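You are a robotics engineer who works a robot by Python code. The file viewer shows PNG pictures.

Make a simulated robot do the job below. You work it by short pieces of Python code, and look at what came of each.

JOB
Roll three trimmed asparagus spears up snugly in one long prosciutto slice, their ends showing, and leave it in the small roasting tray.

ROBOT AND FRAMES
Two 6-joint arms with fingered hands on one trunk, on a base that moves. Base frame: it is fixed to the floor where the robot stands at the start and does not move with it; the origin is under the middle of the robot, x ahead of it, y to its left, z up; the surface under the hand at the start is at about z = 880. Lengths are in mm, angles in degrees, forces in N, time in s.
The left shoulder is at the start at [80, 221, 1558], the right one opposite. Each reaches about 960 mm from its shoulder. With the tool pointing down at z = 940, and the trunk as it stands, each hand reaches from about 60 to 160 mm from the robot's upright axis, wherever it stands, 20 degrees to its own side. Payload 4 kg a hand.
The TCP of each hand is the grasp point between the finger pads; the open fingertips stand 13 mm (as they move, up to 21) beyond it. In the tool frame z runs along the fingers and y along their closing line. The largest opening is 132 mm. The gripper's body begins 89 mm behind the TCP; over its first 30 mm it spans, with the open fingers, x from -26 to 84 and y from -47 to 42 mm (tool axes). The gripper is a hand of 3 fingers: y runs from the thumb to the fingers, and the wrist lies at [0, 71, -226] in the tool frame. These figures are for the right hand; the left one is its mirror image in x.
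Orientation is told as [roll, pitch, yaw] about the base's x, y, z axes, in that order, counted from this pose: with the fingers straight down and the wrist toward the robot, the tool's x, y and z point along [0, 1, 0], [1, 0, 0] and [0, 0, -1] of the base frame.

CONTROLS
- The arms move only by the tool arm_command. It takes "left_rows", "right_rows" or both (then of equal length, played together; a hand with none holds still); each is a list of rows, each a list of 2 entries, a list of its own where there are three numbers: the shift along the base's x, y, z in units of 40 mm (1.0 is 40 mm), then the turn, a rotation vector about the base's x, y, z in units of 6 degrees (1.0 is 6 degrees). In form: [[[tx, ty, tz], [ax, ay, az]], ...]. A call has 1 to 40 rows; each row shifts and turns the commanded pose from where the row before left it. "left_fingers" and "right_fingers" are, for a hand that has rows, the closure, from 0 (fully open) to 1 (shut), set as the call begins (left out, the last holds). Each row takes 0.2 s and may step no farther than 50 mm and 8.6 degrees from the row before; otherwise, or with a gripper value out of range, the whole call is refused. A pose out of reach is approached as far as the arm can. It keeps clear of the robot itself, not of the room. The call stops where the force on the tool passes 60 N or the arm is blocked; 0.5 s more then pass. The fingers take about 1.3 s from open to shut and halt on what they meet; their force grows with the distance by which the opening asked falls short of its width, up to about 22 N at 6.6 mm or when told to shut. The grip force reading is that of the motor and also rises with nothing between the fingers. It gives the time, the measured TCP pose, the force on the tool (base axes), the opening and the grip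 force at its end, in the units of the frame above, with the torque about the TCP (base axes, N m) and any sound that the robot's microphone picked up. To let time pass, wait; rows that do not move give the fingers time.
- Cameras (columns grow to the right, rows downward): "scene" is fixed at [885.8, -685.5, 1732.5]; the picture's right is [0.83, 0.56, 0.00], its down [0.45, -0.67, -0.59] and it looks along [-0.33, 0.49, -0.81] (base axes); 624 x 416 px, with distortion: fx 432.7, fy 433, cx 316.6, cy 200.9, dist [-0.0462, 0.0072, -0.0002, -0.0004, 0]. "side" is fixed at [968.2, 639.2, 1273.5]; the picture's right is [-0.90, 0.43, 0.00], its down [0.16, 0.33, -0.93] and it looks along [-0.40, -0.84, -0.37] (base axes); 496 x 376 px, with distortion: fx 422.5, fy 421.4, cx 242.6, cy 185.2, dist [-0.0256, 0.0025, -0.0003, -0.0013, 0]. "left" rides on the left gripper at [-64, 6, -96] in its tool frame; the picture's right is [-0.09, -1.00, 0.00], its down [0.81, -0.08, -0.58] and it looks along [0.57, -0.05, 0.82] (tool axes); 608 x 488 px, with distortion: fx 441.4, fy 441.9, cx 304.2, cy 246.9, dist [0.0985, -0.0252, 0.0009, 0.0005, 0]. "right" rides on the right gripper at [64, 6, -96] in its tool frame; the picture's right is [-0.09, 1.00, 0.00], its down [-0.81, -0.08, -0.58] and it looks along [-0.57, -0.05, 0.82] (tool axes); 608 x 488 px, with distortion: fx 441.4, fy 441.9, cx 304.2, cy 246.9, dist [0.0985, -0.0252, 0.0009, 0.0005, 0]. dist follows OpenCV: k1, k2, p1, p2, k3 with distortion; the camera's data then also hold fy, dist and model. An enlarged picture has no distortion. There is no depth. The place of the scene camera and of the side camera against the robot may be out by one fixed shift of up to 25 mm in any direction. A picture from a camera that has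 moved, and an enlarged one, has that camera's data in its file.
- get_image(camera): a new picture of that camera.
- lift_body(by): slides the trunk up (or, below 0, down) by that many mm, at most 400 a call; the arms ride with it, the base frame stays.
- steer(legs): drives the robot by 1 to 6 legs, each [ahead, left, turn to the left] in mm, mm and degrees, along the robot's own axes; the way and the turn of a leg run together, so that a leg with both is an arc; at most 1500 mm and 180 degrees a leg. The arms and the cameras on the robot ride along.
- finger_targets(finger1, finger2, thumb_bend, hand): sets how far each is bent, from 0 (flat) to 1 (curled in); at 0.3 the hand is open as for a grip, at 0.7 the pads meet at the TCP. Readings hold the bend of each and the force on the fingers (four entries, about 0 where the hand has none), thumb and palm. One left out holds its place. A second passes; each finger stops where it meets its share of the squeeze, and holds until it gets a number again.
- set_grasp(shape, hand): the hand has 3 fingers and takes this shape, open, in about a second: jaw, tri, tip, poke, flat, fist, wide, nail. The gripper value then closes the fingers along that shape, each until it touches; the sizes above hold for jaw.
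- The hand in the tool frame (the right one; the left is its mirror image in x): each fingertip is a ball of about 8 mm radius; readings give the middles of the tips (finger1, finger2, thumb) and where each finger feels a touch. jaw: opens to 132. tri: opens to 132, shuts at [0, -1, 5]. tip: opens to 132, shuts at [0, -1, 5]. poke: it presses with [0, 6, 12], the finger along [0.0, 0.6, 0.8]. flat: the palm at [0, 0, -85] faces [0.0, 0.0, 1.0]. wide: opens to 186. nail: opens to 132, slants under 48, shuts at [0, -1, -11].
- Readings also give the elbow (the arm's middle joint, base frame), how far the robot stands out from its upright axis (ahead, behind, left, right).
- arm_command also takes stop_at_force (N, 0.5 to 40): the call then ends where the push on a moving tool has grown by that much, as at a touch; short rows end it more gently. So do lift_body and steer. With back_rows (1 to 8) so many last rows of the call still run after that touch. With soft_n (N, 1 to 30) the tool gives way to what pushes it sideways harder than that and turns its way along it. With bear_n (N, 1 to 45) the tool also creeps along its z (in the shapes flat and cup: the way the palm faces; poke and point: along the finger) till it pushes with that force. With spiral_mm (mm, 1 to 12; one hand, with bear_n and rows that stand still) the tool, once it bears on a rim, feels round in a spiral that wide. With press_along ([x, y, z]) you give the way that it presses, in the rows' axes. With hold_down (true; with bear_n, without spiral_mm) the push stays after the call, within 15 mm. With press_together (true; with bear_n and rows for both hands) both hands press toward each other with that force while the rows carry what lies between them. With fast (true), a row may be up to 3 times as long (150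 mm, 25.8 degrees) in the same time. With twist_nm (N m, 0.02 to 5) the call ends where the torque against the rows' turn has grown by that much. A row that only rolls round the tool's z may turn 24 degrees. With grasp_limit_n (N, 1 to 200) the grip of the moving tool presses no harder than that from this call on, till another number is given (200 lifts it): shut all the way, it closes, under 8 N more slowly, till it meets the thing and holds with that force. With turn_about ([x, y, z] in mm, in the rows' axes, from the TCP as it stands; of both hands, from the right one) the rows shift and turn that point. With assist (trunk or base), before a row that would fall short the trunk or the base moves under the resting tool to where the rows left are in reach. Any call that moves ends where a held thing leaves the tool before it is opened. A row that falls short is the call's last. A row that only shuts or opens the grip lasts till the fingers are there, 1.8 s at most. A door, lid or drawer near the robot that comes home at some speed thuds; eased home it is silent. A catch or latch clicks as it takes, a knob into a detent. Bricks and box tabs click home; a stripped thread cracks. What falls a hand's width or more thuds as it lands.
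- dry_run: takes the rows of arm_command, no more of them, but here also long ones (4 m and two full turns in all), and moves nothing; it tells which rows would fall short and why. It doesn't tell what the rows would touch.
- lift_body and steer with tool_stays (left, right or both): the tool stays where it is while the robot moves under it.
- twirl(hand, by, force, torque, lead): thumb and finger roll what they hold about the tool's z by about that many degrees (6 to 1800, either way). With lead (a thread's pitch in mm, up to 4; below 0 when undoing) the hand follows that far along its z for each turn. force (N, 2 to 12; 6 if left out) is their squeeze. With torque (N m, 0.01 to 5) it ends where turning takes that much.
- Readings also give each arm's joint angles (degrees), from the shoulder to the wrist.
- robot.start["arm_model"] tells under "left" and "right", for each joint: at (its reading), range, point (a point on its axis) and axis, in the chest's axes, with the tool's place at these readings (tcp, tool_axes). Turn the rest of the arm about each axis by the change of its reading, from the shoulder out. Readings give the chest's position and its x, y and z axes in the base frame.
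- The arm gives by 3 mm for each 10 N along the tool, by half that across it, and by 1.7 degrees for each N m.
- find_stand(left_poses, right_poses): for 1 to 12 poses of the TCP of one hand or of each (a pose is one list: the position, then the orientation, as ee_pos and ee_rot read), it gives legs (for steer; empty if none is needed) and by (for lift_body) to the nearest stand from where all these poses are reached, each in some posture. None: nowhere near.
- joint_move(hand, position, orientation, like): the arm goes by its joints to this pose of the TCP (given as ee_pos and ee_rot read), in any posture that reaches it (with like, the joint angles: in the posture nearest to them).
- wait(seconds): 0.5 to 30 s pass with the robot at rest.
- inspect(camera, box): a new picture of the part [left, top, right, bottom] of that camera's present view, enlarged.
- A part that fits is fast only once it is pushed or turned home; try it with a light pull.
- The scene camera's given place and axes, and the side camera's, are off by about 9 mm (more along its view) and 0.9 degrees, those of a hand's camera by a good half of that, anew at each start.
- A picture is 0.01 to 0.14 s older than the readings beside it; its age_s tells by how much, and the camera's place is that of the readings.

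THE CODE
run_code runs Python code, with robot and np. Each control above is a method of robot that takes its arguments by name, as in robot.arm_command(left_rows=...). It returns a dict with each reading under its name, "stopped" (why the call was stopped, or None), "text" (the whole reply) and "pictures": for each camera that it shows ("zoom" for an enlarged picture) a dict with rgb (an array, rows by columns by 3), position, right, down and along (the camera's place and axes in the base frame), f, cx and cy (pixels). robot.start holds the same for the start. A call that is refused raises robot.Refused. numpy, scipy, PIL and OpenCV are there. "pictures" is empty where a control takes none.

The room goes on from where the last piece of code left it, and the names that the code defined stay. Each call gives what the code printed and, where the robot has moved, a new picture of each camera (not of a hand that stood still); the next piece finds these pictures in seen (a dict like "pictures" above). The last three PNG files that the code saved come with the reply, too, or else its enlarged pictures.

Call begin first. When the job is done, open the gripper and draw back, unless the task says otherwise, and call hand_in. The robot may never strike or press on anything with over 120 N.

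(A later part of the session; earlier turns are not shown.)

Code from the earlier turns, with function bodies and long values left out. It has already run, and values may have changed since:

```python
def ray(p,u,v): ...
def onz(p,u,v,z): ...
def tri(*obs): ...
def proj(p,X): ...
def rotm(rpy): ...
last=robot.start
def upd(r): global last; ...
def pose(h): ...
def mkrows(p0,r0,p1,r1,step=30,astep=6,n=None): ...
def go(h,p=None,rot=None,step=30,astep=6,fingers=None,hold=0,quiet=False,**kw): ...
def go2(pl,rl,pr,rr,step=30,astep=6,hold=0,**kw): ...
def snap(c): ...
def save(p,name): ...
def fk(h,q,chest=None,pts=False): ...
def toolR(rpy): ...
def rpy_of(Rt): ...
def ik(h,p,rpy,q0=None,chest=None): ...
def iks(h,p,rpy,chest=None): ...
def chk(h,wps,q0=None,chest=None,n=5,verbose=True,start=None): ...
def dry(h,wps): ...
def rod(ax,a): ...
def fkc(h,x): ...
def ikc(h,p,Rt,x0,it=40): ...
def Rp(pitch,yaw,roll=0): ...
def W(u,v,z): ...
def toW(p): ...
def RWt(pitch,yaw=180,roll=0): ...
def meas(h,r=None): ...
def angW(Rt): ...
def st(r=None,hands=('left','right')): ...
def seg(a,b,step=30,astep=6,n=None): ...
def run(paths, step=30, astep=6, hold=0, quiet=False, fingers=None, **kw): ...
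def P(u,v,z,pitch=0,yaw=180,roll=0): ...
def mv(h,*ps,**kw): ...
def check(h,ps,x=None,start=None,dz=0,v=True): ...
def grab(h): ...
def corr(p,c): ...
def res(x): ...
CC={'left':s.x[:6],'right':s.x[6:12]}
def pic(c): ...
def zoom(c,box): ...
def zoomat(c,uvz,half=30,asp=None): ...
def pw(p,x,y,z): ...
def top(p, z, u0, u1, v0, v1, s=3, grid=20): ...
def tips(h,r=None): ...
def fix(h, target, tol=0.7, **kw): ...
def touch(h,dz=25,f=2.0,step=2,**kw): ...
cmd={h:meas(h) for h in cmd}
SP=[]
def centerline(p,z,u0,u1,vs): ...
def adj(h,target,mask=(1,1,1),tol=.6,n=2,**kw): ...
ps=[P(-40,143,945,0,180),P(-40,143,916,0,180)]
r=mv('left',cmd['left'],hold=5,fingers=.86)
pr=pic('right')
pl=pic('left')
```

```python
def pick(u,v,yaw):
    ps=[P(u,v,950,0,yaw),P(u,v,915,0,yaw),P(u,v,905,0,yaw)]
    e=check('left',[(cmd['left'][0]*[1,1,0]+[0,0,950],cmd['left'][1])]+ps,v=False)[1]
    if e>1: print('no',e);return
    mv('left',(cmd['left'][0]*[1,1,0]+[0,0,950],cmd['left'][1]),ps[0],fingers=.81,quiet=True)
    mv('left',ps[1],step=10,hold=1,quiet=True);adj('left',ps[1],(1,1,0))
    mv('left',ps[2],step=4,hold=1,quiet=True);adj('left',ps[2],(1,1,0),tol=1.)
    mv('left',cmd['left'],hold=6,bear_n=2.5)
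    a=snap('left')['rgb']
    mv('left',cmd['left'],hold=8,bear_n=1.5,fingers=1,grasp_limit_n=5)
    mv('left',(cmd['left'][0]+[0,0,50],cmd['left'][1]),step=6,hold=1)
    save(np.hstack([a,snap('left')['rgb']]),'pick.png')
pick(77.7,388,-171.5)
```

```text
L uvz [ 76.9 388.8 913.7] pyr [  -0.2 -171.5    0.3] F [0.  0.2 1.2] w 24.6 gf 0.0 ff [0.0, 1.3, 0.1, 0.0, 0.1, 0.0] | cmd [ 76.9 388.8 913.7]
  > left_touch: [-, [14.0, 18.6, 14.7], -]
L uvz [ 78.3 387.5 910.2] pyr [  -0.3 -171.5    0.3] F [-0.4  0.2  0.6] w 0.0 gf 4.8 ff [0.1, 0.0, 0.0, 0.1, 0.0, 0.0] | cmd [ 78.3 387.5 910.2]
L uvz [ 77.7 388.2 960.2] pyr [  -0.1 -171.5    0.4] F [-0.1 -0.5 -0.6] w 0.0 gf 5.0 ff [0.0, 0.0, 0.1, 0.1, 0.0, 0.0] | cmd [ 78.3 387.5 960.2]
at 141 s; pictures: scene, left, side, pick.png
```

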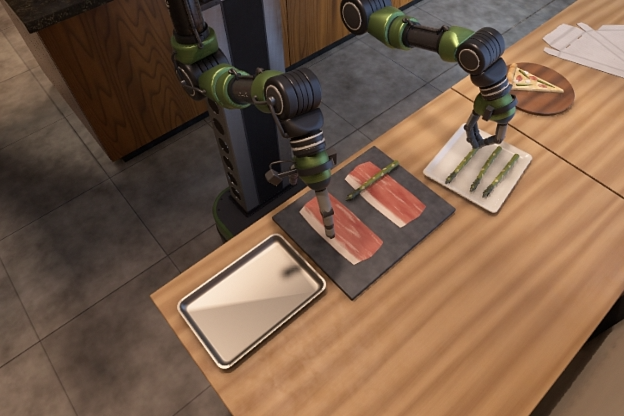

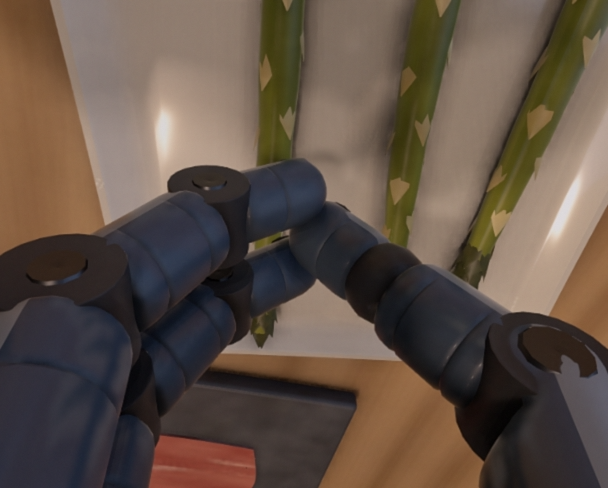

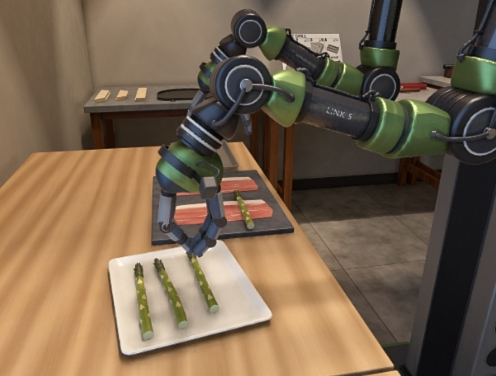

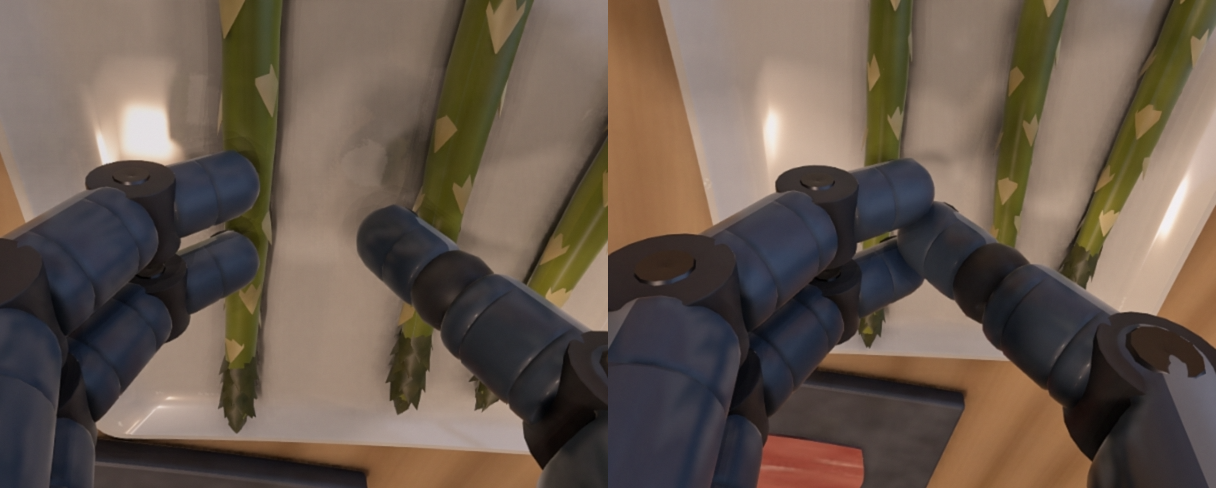

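```python
mv('left',P(90,440,1000,0,-155,15),fingers=0,hold=3)
p=corr(grab('left'),CC['left'])
save(top(p,890.7,-20,220,250,510,s=3),'sptop.png')
save(top(SP[1],890.7,-20,220,250,510,s=3),'sptop0.png')
import os;print(sorted(os.listdir('.'))[-60:])
```

```text
L uvz [ 90.5 441.5 998. ] pyr [   0.2 -154.6   14.8] F [0.9 0.2 0. ] w 132.1 gf 0.1 ff [0.1, 0.0, 0.0, 0.1, 0.0, 0.0] | cmd [  90.  440. 1000.]
['.link', '.mark', '.new', '.shown', 'l2.png', 'left_cal.png', 'now.json', 'pick.png', 'pics', 'printed.txt', 'r2.png', 'r3.png', 'right_cal.png', 'shapes.png', 'sp.png', 'sptop.png', 'sptop0.png', 't.png', 'topA.png', 'topB.png']
at 143 s; pictures: scene, left, side, sptop.png, sptop0.png
```

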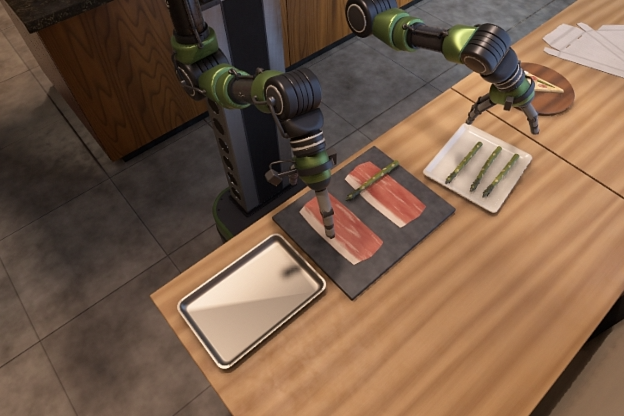

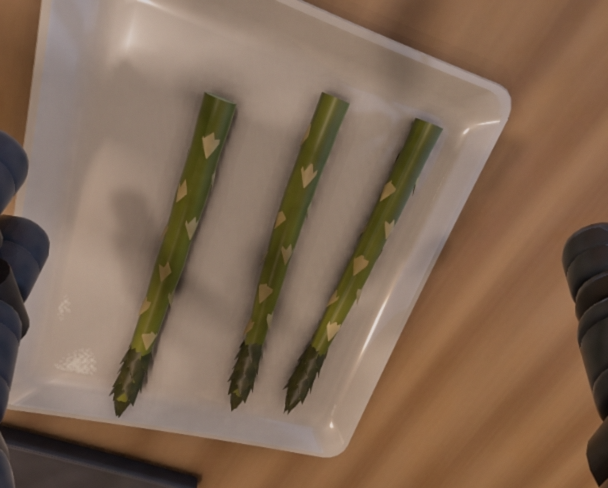

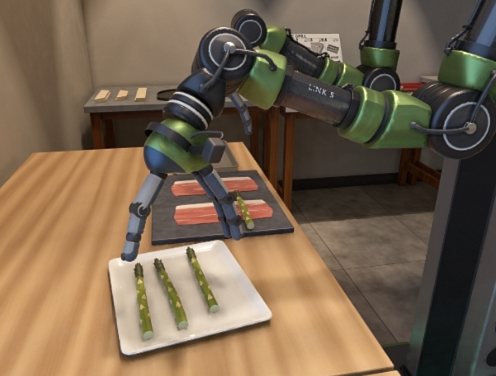

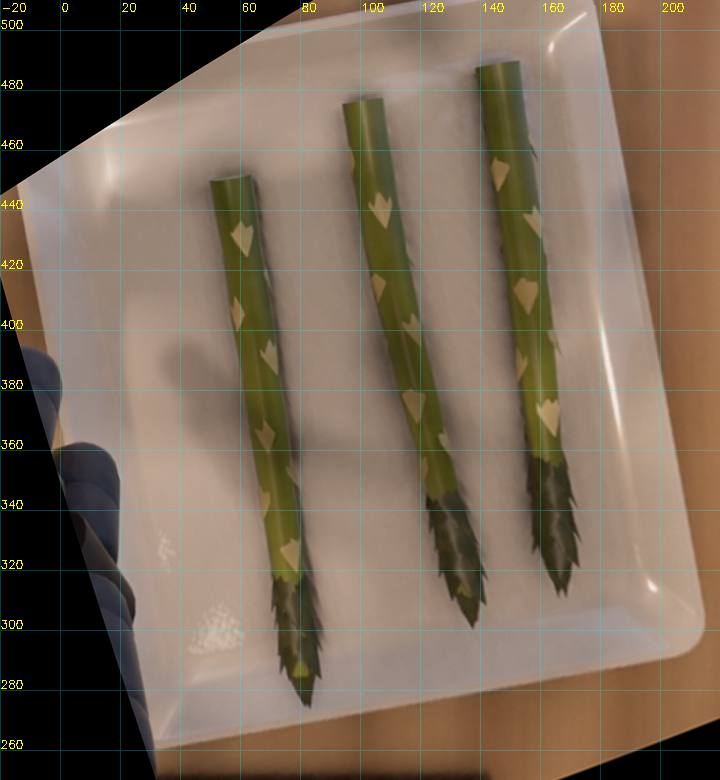

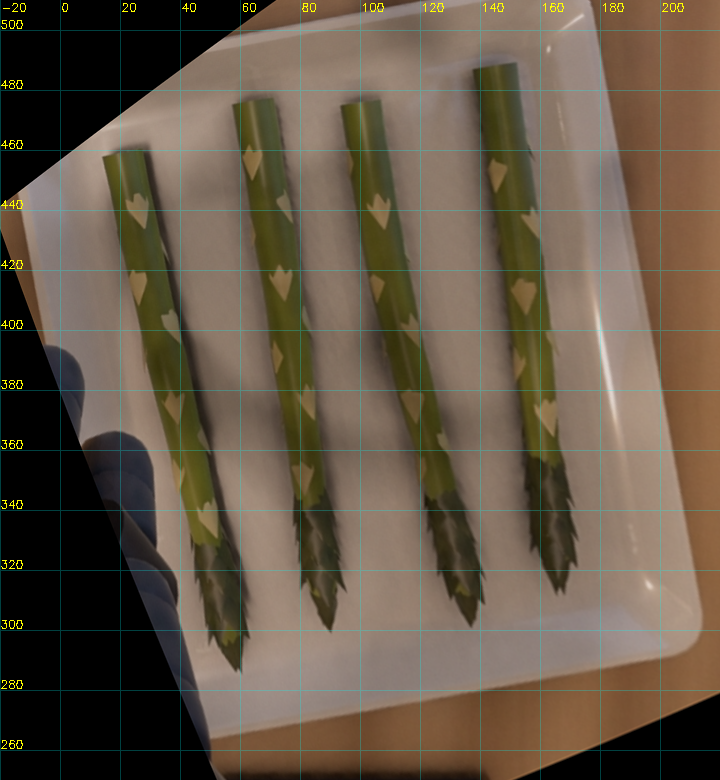

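```python
for o in centerline(p,890.7,40,140,range(330,450,10)): print(o[0],[(a,float(b)) for a,b in o[1]])
print(last['chest position'])
G=(70.5,363,-172)
mv('left',P(G[0],G[1],950,0,G[2]),fingers=.8,hold=3);print(last['left_joint angles'])
mv('left',P(G[0],G[1],922,0,G[2]),step=8,hold=1);print(last['left_joint angles'],last['chest position'])
adj('left',P(G[0],G[1],922),(1,1,0));st(hands=['left'])
pl=pic('left');save(top(pl,890.7,20,140,260,420,s=4),'t.png');print(tips('left'))
```

```text
330 [(74.6, 11.5), (127.8, 5.25), (135.1, 6.5)]
340 [(73.4, 11.5), (125.9, 5.5), (132.2, 5.75)]
350 [(72.2, 12.75), (126.6, 11.5)]
360 [(70.5, 13.25), (124.2, 11.75)]
370 [(69.1, 13.5), (121.6, 12.5)]
380 [(67.6, 13.5), (119.0, 13.25)]
390 [(65.8, 12.75), (116.8, 13.25)]
400 [(64.6, 14.0), (112.0, 8.75)]
410 [(63.1, 14.0), (111.9, 14.0)]
420 [(61.5, 13.25), (109.9, 14.0)]
430 [(60.0, 13.25), (107.9, 14.5)]
440 [(58.4, 14.0), (106.2, 13.75)]
[174.3, 70.3, 1487.7]
L uvz [ 70.4 362.6 948.5] pyr [   0.3 -171.9   -0. ] F [0.3 0.5 0.9] w 28.9 gf 3.1 ff [0.1, 0.0, 0.1, 0.0, 0.1, 0.0] | cmd [ 70.5 363.  950. ]
[-4.9, 7.0, 0.0, 98.6, -9.0, -66.8, -166.3]
L uvz [ 69.1 364.1 921.5] pyr [   0.3 -171.9   -0. ] F [ 0.1 -0.6  0.4] w 25.4 gf 0.1 ff [0.0, 0.1, 0.0, 0.1, 0.1, 0.0] | cmd [ 70.5 363.  922. ]
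[-4.8, 6.6, 0.0, 94.5, -9.3, -62.4, -165.6] [174.1, 70.3, 1487.7]
L uvz [ 71.6 364.5 921.4] pyr [   0.3 -171.9   -0. ] F [-1.   0.3 -0.5] w 25.4 gf 0.1 ff [0.1, 0.0, 0.1, 0.0, 0.0, 0.0] | cmd [ 70.5 363.  922. ]
[[ 49.1 373.  915.2]
 [ 52.5 349.8 916.1]
 [ 93.3 368.  917.8]]
at 147 s; pictures: scene, left, side, t.png
```

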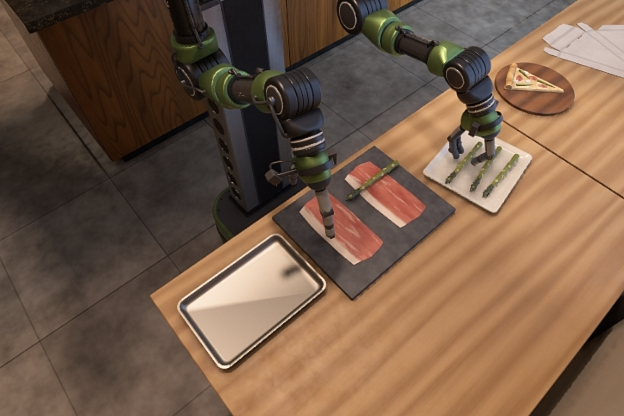

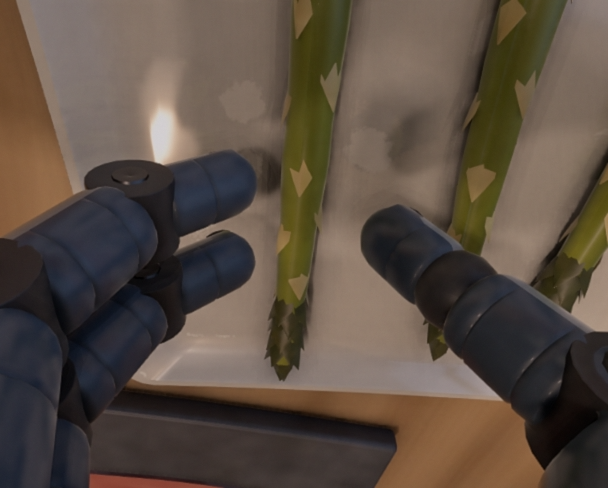

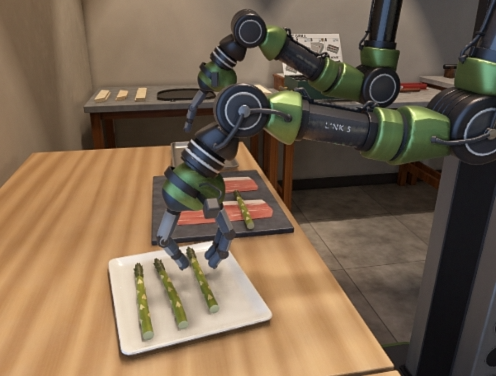

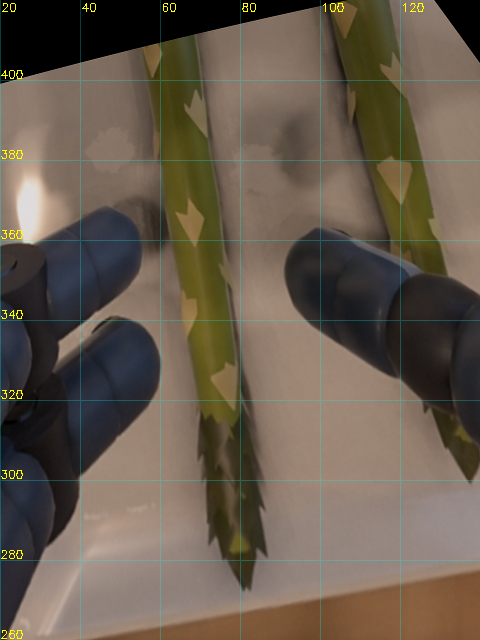

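```python
r=mv('left',P(70,363,899,0,G[2]),step=3,stop_at_force=3,hold=1);print(tips('left'))
z=zoomat('side',(70,363,900),40)
```

```text
L uvz [ 70.7 363.9 899.8] pyr [   0.3 -171.9   -0. ] F [-0.6  0.2  0.2] w 25.9 gf 0.1 ff [0.0, 0.0, 0.0, 0.0, 0.1, 0.0] | cmd [ 70.7 363.9 899.8]
STOPPED stopped in row 9 (left hand): the force on the tool changed by as much as was asked; the commanded pose now lies on the row's line, as far along as the tool got
[[ 48.3 372.3 893.6]
 [ 51.7 349.2 894.5]
 [ 92.4 367.4 896.2]]
at 149 s; pictures: scene, left, side, 190_zoom.png
```

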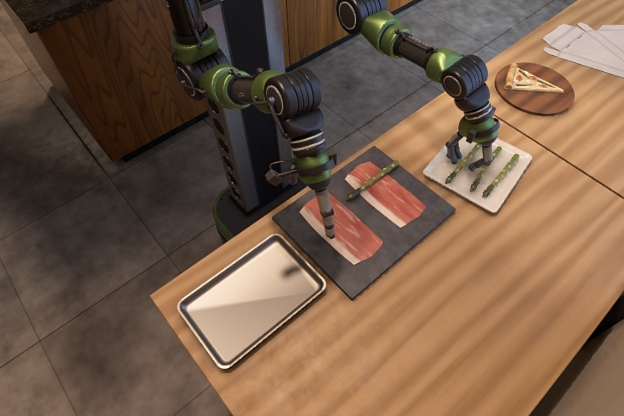

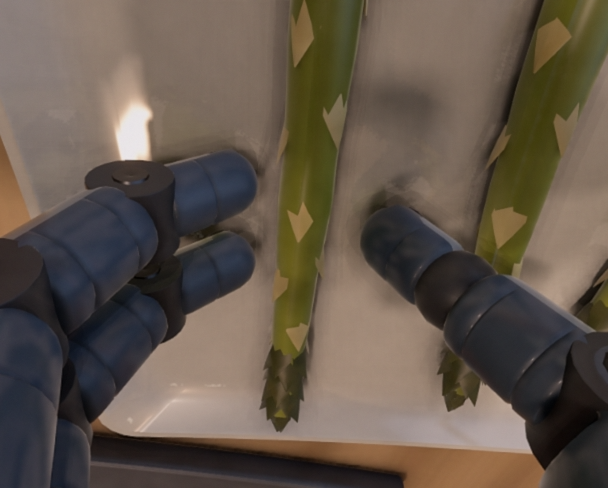

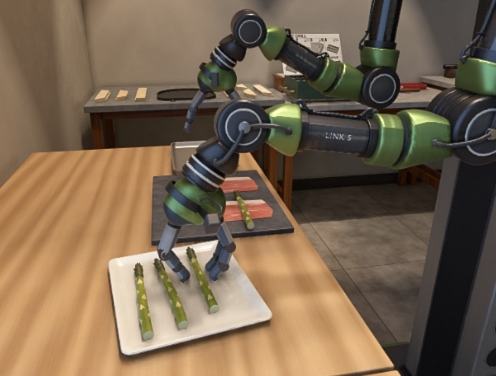

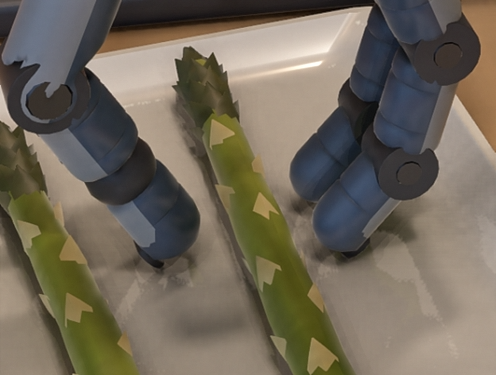

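```python
r=mv('left',cmd['left'],hold=8,bear_n=1.5,fingers=1,grasp_limit_n=5)
r=mv('left',(cmd['left'][0]+[0,0,50],cmd['left'][1]),step=6,hold=1)
if 8<r['left_width']<15:
    mv('left',P(-5,143,948,0,180),step=20,quiet=True);mv('left',P(-5,143,918,0,180),step=6,hold=1);adj('left',P(-5,143,918),(1,1,0));st(hands=['left'])
    pr=pic('right');save(top(pr,910,-140,160,30,260,s=3),'t.png')
```

```text
L uvz [ 71.2 363.7 901. ] pyr [   0.3 -171.9   -0. ] F [0.9 0.6 1.3] w 10.8 gf 5.2 ff [2.9, 2.5, 0.0, 0.0, 6.4, 0.0] | cmd [ 71.2 363.7 901. ]
  > left_touch: [[-12.1, 5.8, 4.5], [12.1, 7.3, 6.0], [0.1, -9.3, 5.8]]
L uvz [ 70.1 363.8 949.1] pyr [   0.3 -171.9   -0. ] F [-0.4 -0.3  0.2] w 10.4 gf 5.0 ff [2.5, 2.6, 0.0, 0.1, 5.1, 0.0] | cmd [ 71.2 363.7 951. ]
  > left_touch: [[-11.0, 6.0, 4.4], [12.2, 5.5, 5.7], [0.1, -7.0, 4.5]]
L uvz [ -5.3 142.3 916.2] pyr [  0.1 180.    0.2] F [0.6 0.5 1. ] w 8.8 gf 4.3 ff [2.7, 2.3, 0.0, 0.1, 4.8, 0.1] | cmd [ -5. 143. 918.]
  > left_touch: [[-10.9, 6.3, 5.7], [12.1, 6.2, 4.5], [0.5, -8.0, 5.2]]
L uvz [ -5.1 142.6 916.4] pyr [  0.1 180.    0.2] F [ 0.9 -0.9 -0.3] w 8.8 gf 5.0 ff [2.8, 2.1, 0.1, 0.0, 4.8, 0.0] | cmd [ -5. 143. 918.]
  > left_touch: [[-11.8, 5.7, 5.9], [12.9, 6.0, 5.1], [0.4, -8.3, 5.0]]
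at 160 s; pictures: scene, left, side, t.png
```

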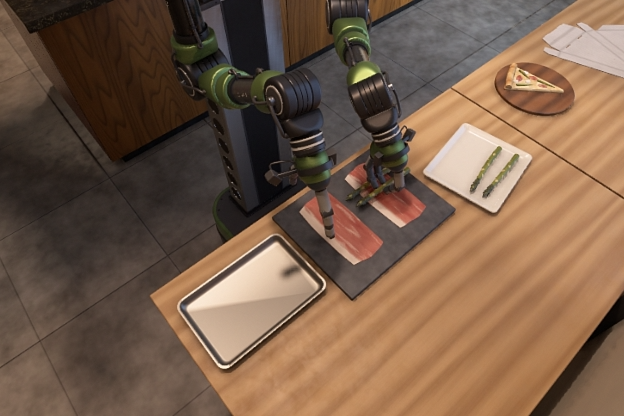

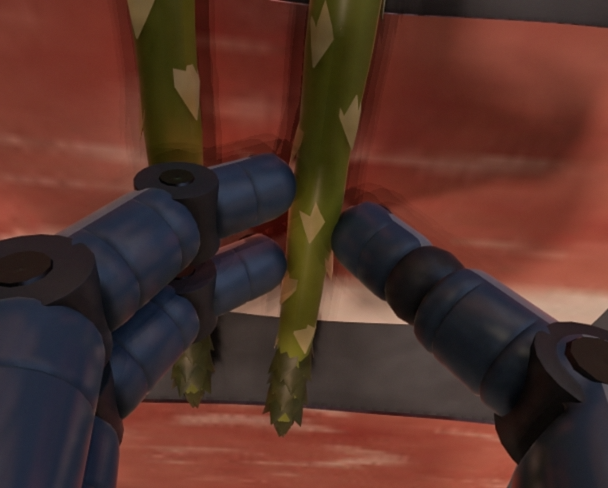

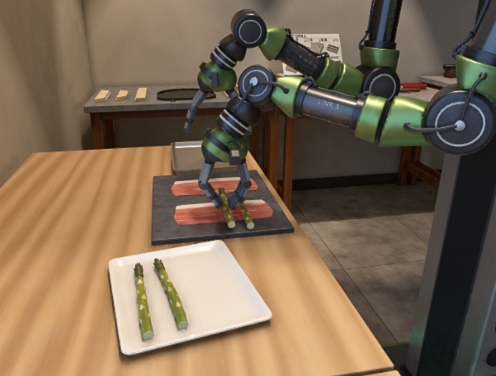

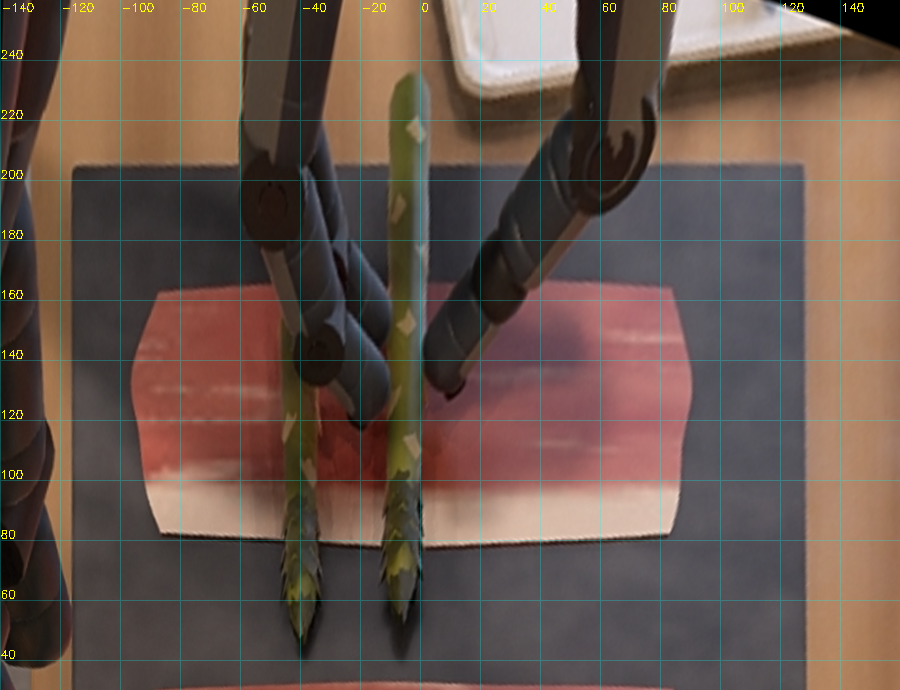

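```python
mv('left',P(-4,143,912,0,180),step=2,hold=1)
r=mv('left',cmd['left'],hold=5,fingers=.88)
mv('left',P(-4,143,932,0,180),step=6)
mv('left',P(-22,143,932,0,180),fingers=.55,hold=5)
pl=pic('left');save(top(pl,900,-120,60,40,240,s=4),'t.png');print(tips('left'))
```

```text
L uvz [ -4.6 144.6 910.4] pyr [  0.2 180.    0.2] F [-0.7 -0.3 -0.1] w 8.8 gf 5.1 ff [2.9, 2.1, 0.1, 0.0, 4.9, 0.0] | cmd [ -4. 143. 912.]
  > left_touch: [[-10.7, 5.3, 5.6], [12.3, 5.9, 4.8], [0.0, -8.8, 5.6]]
L uvz [ -4.3 144.8 909.9] pyr [  0.2 180.    0.2] F [ 0.1 -0.3 -0.7] w 14.4 gf 0.1 ff [0.1, 0.1, 0.1, 0.0, 0.0, 0.0] | cmd [ -4. 143. 912.]
L uvz [ -4.5 144.  930.7] pyr [  0.1 180.    0.2] F [1.  0.1 0.7] w 14.4 gf 0.0 ff [0.0, 0.0, 0.1, 0.1, 0.1, 0.1] | cmd [ -4. 143. 932.]
L uvz [-22.5 143.8 929.3] pyr [  0.1 180.    0.2] F [-0.2  0.1  0.4] w 59.0 gf 0.1 ff [0.0, 0.0, 0.0, 0.0, 0.0, 0.0] | cmd [-22. 143. 932.]
[[-59.4 155.6 924.8]
 [-58.9 132.  924.4]
 [ 16.5 144.2 925.1]]
at 166 s; pictures: scene, left, side, t.png
```

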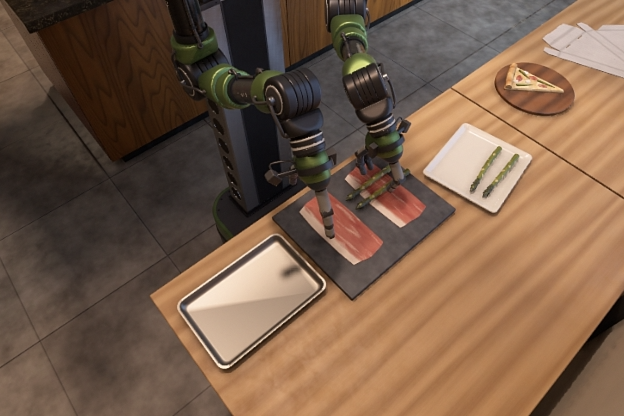

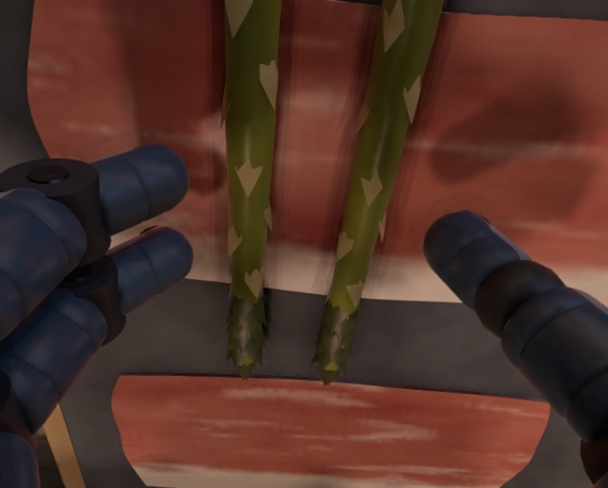

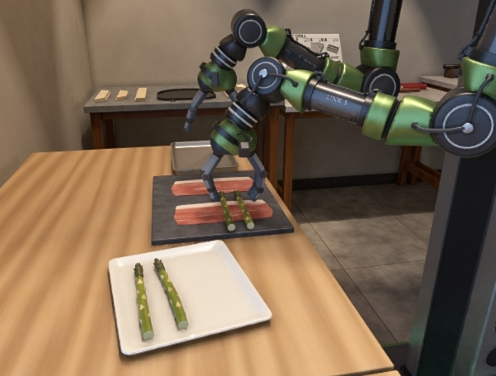

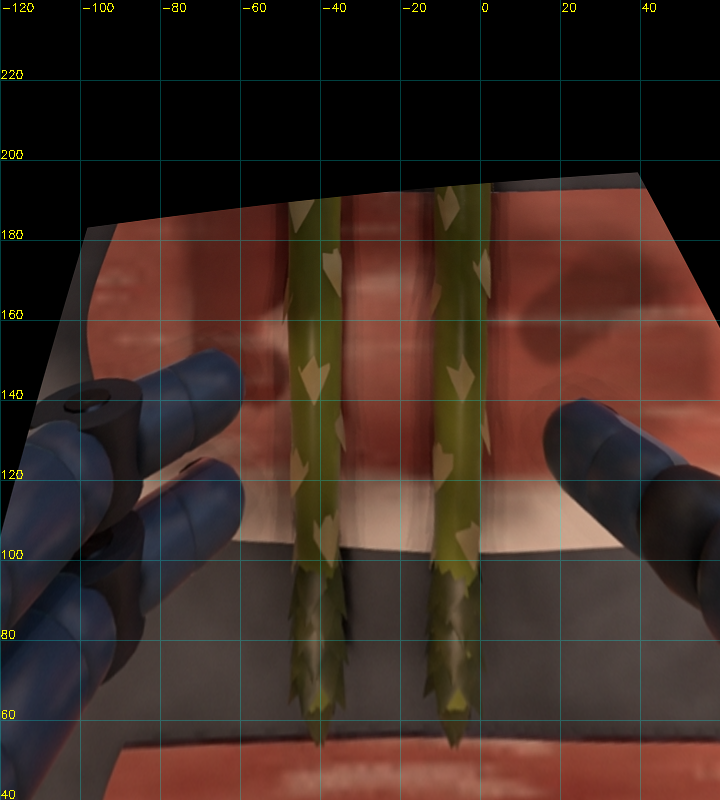

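```python
mv('left',P(-24,146,913,0,180),step=4,hold=1,stop_at_force=3);adj('left',P(-24,146,910),(1,1,1));st(hands=['left'])
ims=[]
for u in (-38,-48):
    mv('left',P(u,146,910,0,180),step=3,hold=1,stop_at_force=3);print(tips('left')[2])
    pl=pic('left');ims.append(top(pl,900,-80,20,40,200,s=4))
save(np.hstack(ims),'t.png')
```

```text
L uvz [-24.5 148.1 911.8] pyr [  0.2 180.    0.2] F [-0.  -0.3 -1.1] w 59.1 gf 0.0 ff [0.1, 0.0, 0.1, 0.1, 0.0, 0.0] | cmd [-24. 146. 913.]
L uvz [-23.7 145.6 909.6] pyr [  0.1 180.    0.2] F [0.4 0.4 0.3] w 59.1 gf 0.1 ff [0.0, 0.1, 0.1, 0.0, 0.1, 0.1] | cmd [-24. 146. 910.]
L uvz [-37.6 144.9 910.1] pyr [  0.1 180.    0.2] F [ 1.1 -0.1 -0.4] w 59.1 gf 0.1 ff [0.0, 0.0, 0.0, 0.0, 0.1, 0.0] | cmd [-38. 146. 910.]
[  1.4 145.3 905.9]
L uvz [-47.5 145.7 910.8] pyr [  0.1 180.    0.2] F [1.2 0.5 1.2] w 59.5 gf 0.0 ff [0.1, 0.1, 0.1, 0.0, 0.7, 0.0] | cmd [-48. 146. 910.]
  > left_touch: [-, -, [-0.3, -31.4, 8.0]]
[ -8.5 146.1 906.6]
at 171 s; pictures: scene, left, side, t.png
```

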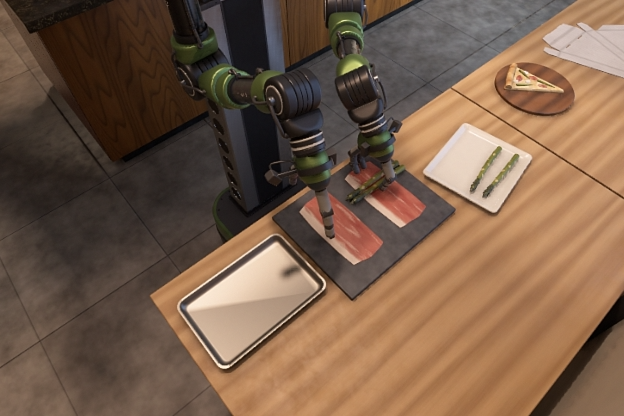

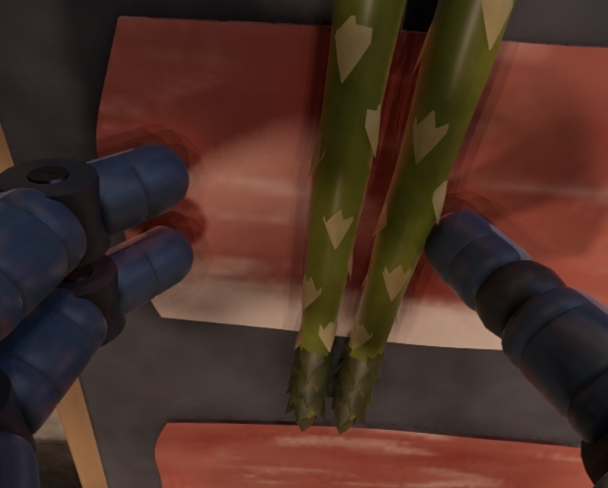

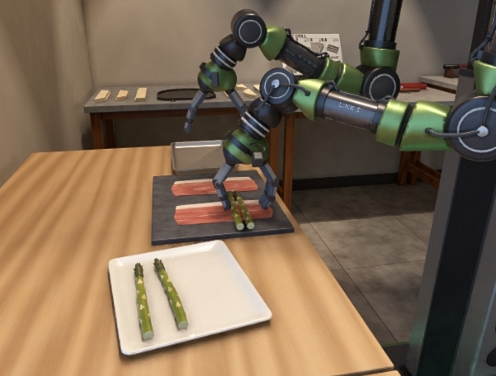

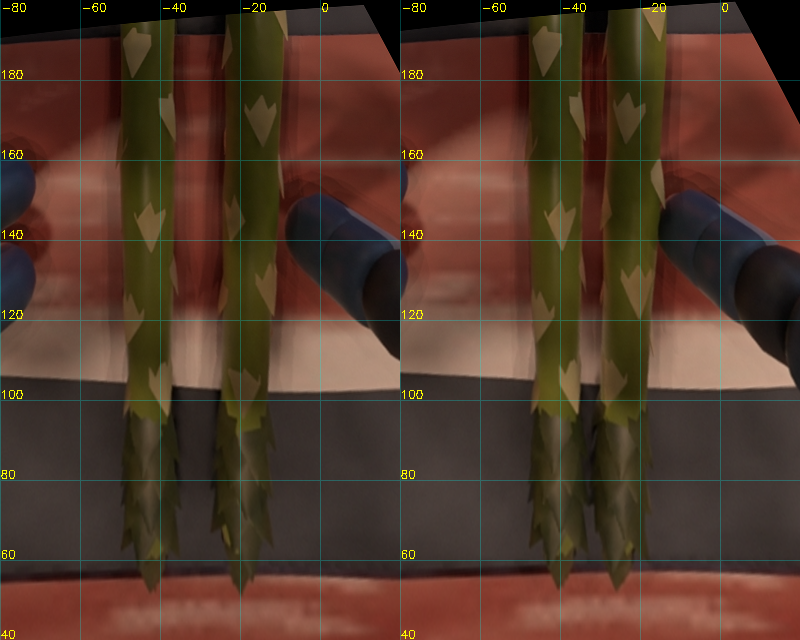

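```python
mv('left',P(-42,146,910.5,0,180),P(-42,175,910.5,0,180),step=6,hold=1,quiet=True)
mv('left',P(-52,175,910,0,180),step=2,hold=1,stop_at_force=3);print(tips('left')[2])
mv('left',P(-46,175,912,0,180),P(-40,190,950,0,180),step=6,hold=1)
pl=pic('left');save(top(pl,900,-120,40,40,250,s=4),'t.png')
z=zoomat('side',(-35,180,900),30)
```

```text
L uvz [-52.8 174.1 910.7] pyr [  0.1 180.    0.2] F [ 0.9 -0.3  0.6] w 58.7 gf 0.1 ff [0.0, 0.0, 0.0, 0.0, 0.2, 0.0] | cmd [-52. 175. 910.]
[-14.8 174.2 906.5]
L uvz [-40.9 189.3 949. ] pyr [  0.1 180.    0.2] F [-0.2 -0.7  0.2] w 58.7 gf 0.1 ff [0.0, 0.1, 0.1, 0.1, 0.0, 0.0] | cmd [-40. 190. 950.]
at 177 s; pictures: scene, left, side, t.png
```

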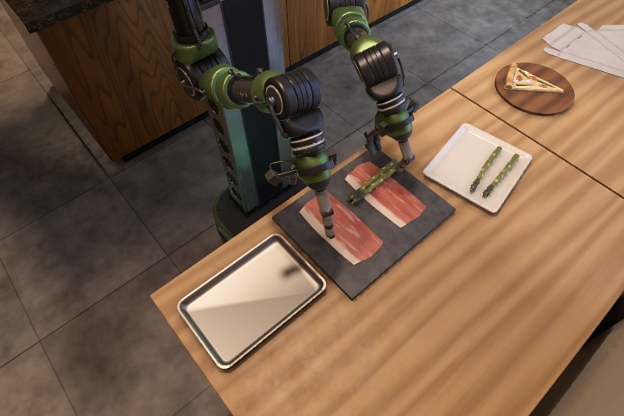

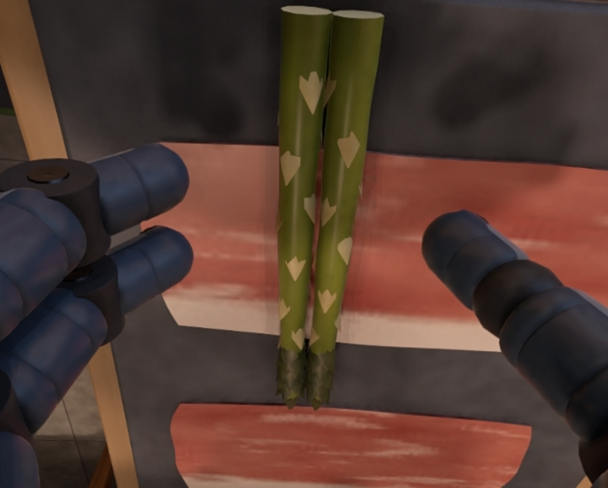

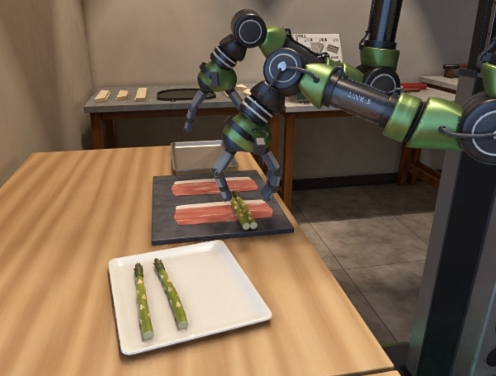

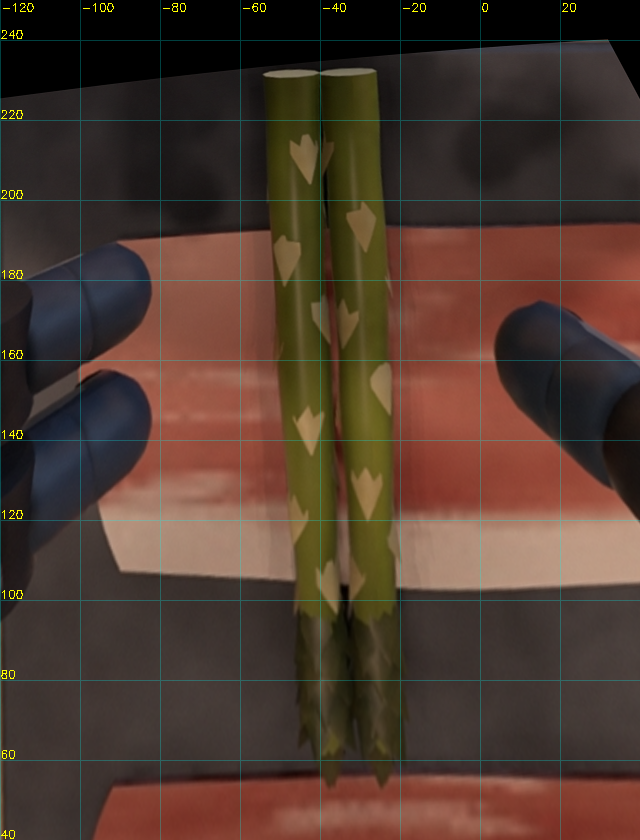

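```python
mv('left',P(-42,100,935,0,180),quiet=True);mv('left',P(-42,100,912,0,180),step=5,hold=1,quiet=True);adj('left',P(-42,100,910.3))
mv('left',P(-56,100,910.3,0,180),step=2,hold=1,stop_at_force=3);print(tips('left')[2])
mv('left',P(-48,100,912,0,180),P(-44,100,935,0,180),P(-40,190,950,0,180),step=15,hold=1)
pl=pic('left');save(top(pl,900,-120,40,40,250,s=4),'t.png')
G=(118,387,-167)
mv('left',P(G[0],G[1],955,0,G[2]),fingers=.8,hold=1,step=25)
mv('left',P(G[0],G[1],922,0,G[2]),step=8,hold=1);adj('left',P(G[0],G[1],922),(1,1,0));st(hands=['left'])
pl=pic('left');save(top(pl,890.7,60,180,280,440,s=4),'t2.png');print(tips('left'))
```

```text
L uvz [-54.1 100.1 911.8] pyr [  0.1 180.    0.2] F [0.2 0.1 0.3] w 58.7 gf 0.0 ff [0.0, 0.1, 0.1, 0.0, 0.3, 0.0] | cmd [-56.  100.  910.3]
[-16.1 100.2 907.6]
L uvz [-39.3 189.2 950.4] pyr [  0.1 180.    0.2] F [0.1 0.3 0.3] w 58.6 gf 0.0 ff [0.1, 0.0, 0.0, 0.0, 0.0, 0.0] | cmd [-40. 190. 950.]
L uvz [119.2 387.8 954.9] pyr [   0.  -166.8    0.2] F [ 0.2 -0.4 -0.6] w 26.3 gf 0.1 ff [0.1, 0.0, 0.1, 0.0, 0.0, 0.0] | cmd [118. 387. 955.]
L uvz [117.6 387.3 922.4] pyr [   0.  -166.8    0.2] F [ 0.6 -0.7  0. ] w 26.3 gf 0.1 ff [0.0, 0.0, 0.0, 0.0, 0.0, 0.1] | cmd [118. 387. 922.]
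L uvz [117.6 387.3 922.4] pyr [   0.  -166.8    0.2] F [ 0.6 -0.7  0. ] w 26.3 gf 0.1 ff [0.0, 0.0, 0.0, 0.0, 0.0, 0.1] | cmd [118. 387. 922.]
[[ 94.3 394.6 916.2]
 [ 99.7 370.3 917. ]
 [138.4 392.4 919.3]]
at 190 s; pictures: scene, left, side, t.png, t2.png
```

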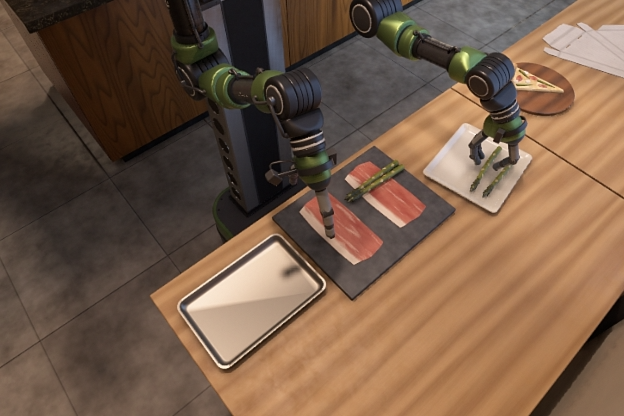

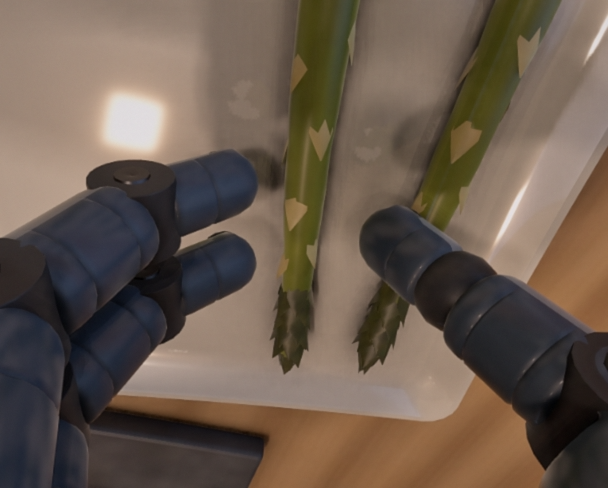

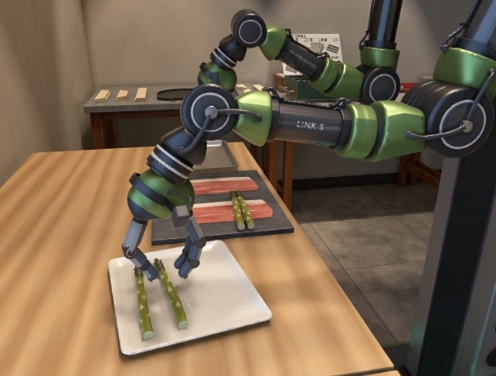

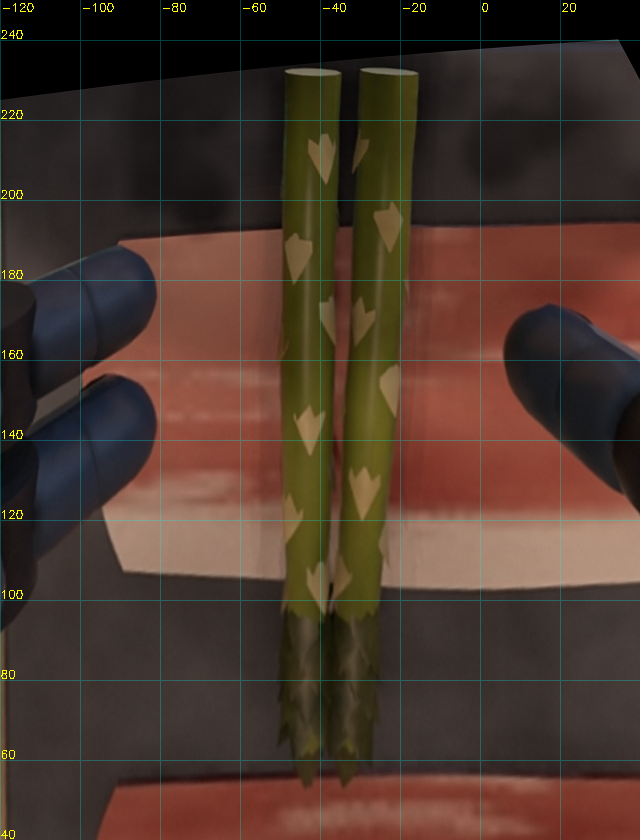

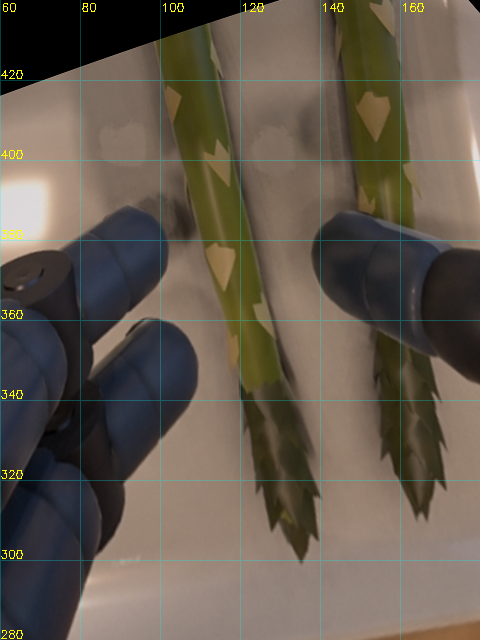

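```python
r=mv('left',P(116.5,387,899.5,0,G[2]),step=3,stop_at_force=3,hold=1)
if toW(meas('left')[0])[2]<903:
    r=mv('left',cmd['left'],hold=8,bear_n=1.5,fingers=1,grasp_limit_n=5)
    r=mv('left',(cmd['left'][0]+[0,0,50],cmd['left'][1]),step=6,hold=1)
ps=[P(-36,150,960,0,180),P(-36,150,925,0,180)]
if check('right',ps)[1]<1:
    mv('right',ps[0],fingers=.68,quiet=True);mv('right',ps[1],step=8,hold=1);adj('right',ps[1]);st(hands=['right']);print(tips('right'))
    pr=pic('right');save(top(pr,900,-120,40,60,250,s=4),'t.png')
```

```text
L uvz [117.1 385.  902. ] pyr [   0.  -166.8    0.2] F [0.7 0.3 0.6] w 26.3 gf 0.1 ff [0.0, 0.0, 0.0, 0.0, 0.1, 0.0] | cmd [116.5 387.  899.5]
L uvz [116.8 384.8 901.9] pyr [   0.  -166.8    0.2] F [ 0.5 -0.1  1.9] w 10.6 gf 5.0 ff [2.1, 1.9, 0.1, 0.0, 4.5, 0.0] | cmd [116.8 384.8 901.9]
  > left_touch: [[-11.7, 6.0, 6.8], [12.1, 7.3, 7.5], [0.5, -7.4, 7.0]]
L uvz [118.3 385.1 912.2] pyr [   0.1 -166.9    0.2] F [-0.4 -0.4  0.8] w 0.0 gf 4.6 ff [0.0, 0.0, 0.0, 0.0, 0.0, 0.0] | cmd [118.3 385.1 912.2]
STOPPED stopped in row 4 (left hand): the held thing left the tool; the commanded pose is now the measured one
  > stopped in row 4 (left hand): the held thing left the tool; the commanded pose is now the measured one
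right [-36. 150. 960.] [  0. 180.  -0.] q [ -32.4    0.6  107.8  -20.9  -74.2 -148.1] err 0.0
right [-36. 150. 925.] [  0. 180.  -0.] q [ -32.4   -0.2  102.8  -21.6  -68.8 -145.9] err 0.0
R uvz [-34.8 148.9 926.2] pyr [  0.1 180.    0.2] F [-0.5 -0.5 -0.4] w 42.2 gf 0.0 ff [0.0, 0.0, 0.0, 0.0, 0.0, 0.0] | cmd [-36. 150. 925.]
R uvz [-36.1 150.1 924. ] pyr [  0.1 180.    0.2] F [ 1.2 -0.5  1.1] w 42.2 gf 0.0 ff [0.0, 0.1, 0.0, 0.1, 0.0, 0.1] | cmd [-36. 150. 925.]
[[-64.8 138.2 919.7]
 [-65.3 162.3 919.1]
 [ -5.7 149.9 919.8]]
at 201 s; pictures: scene, right, left, side, t.png
```

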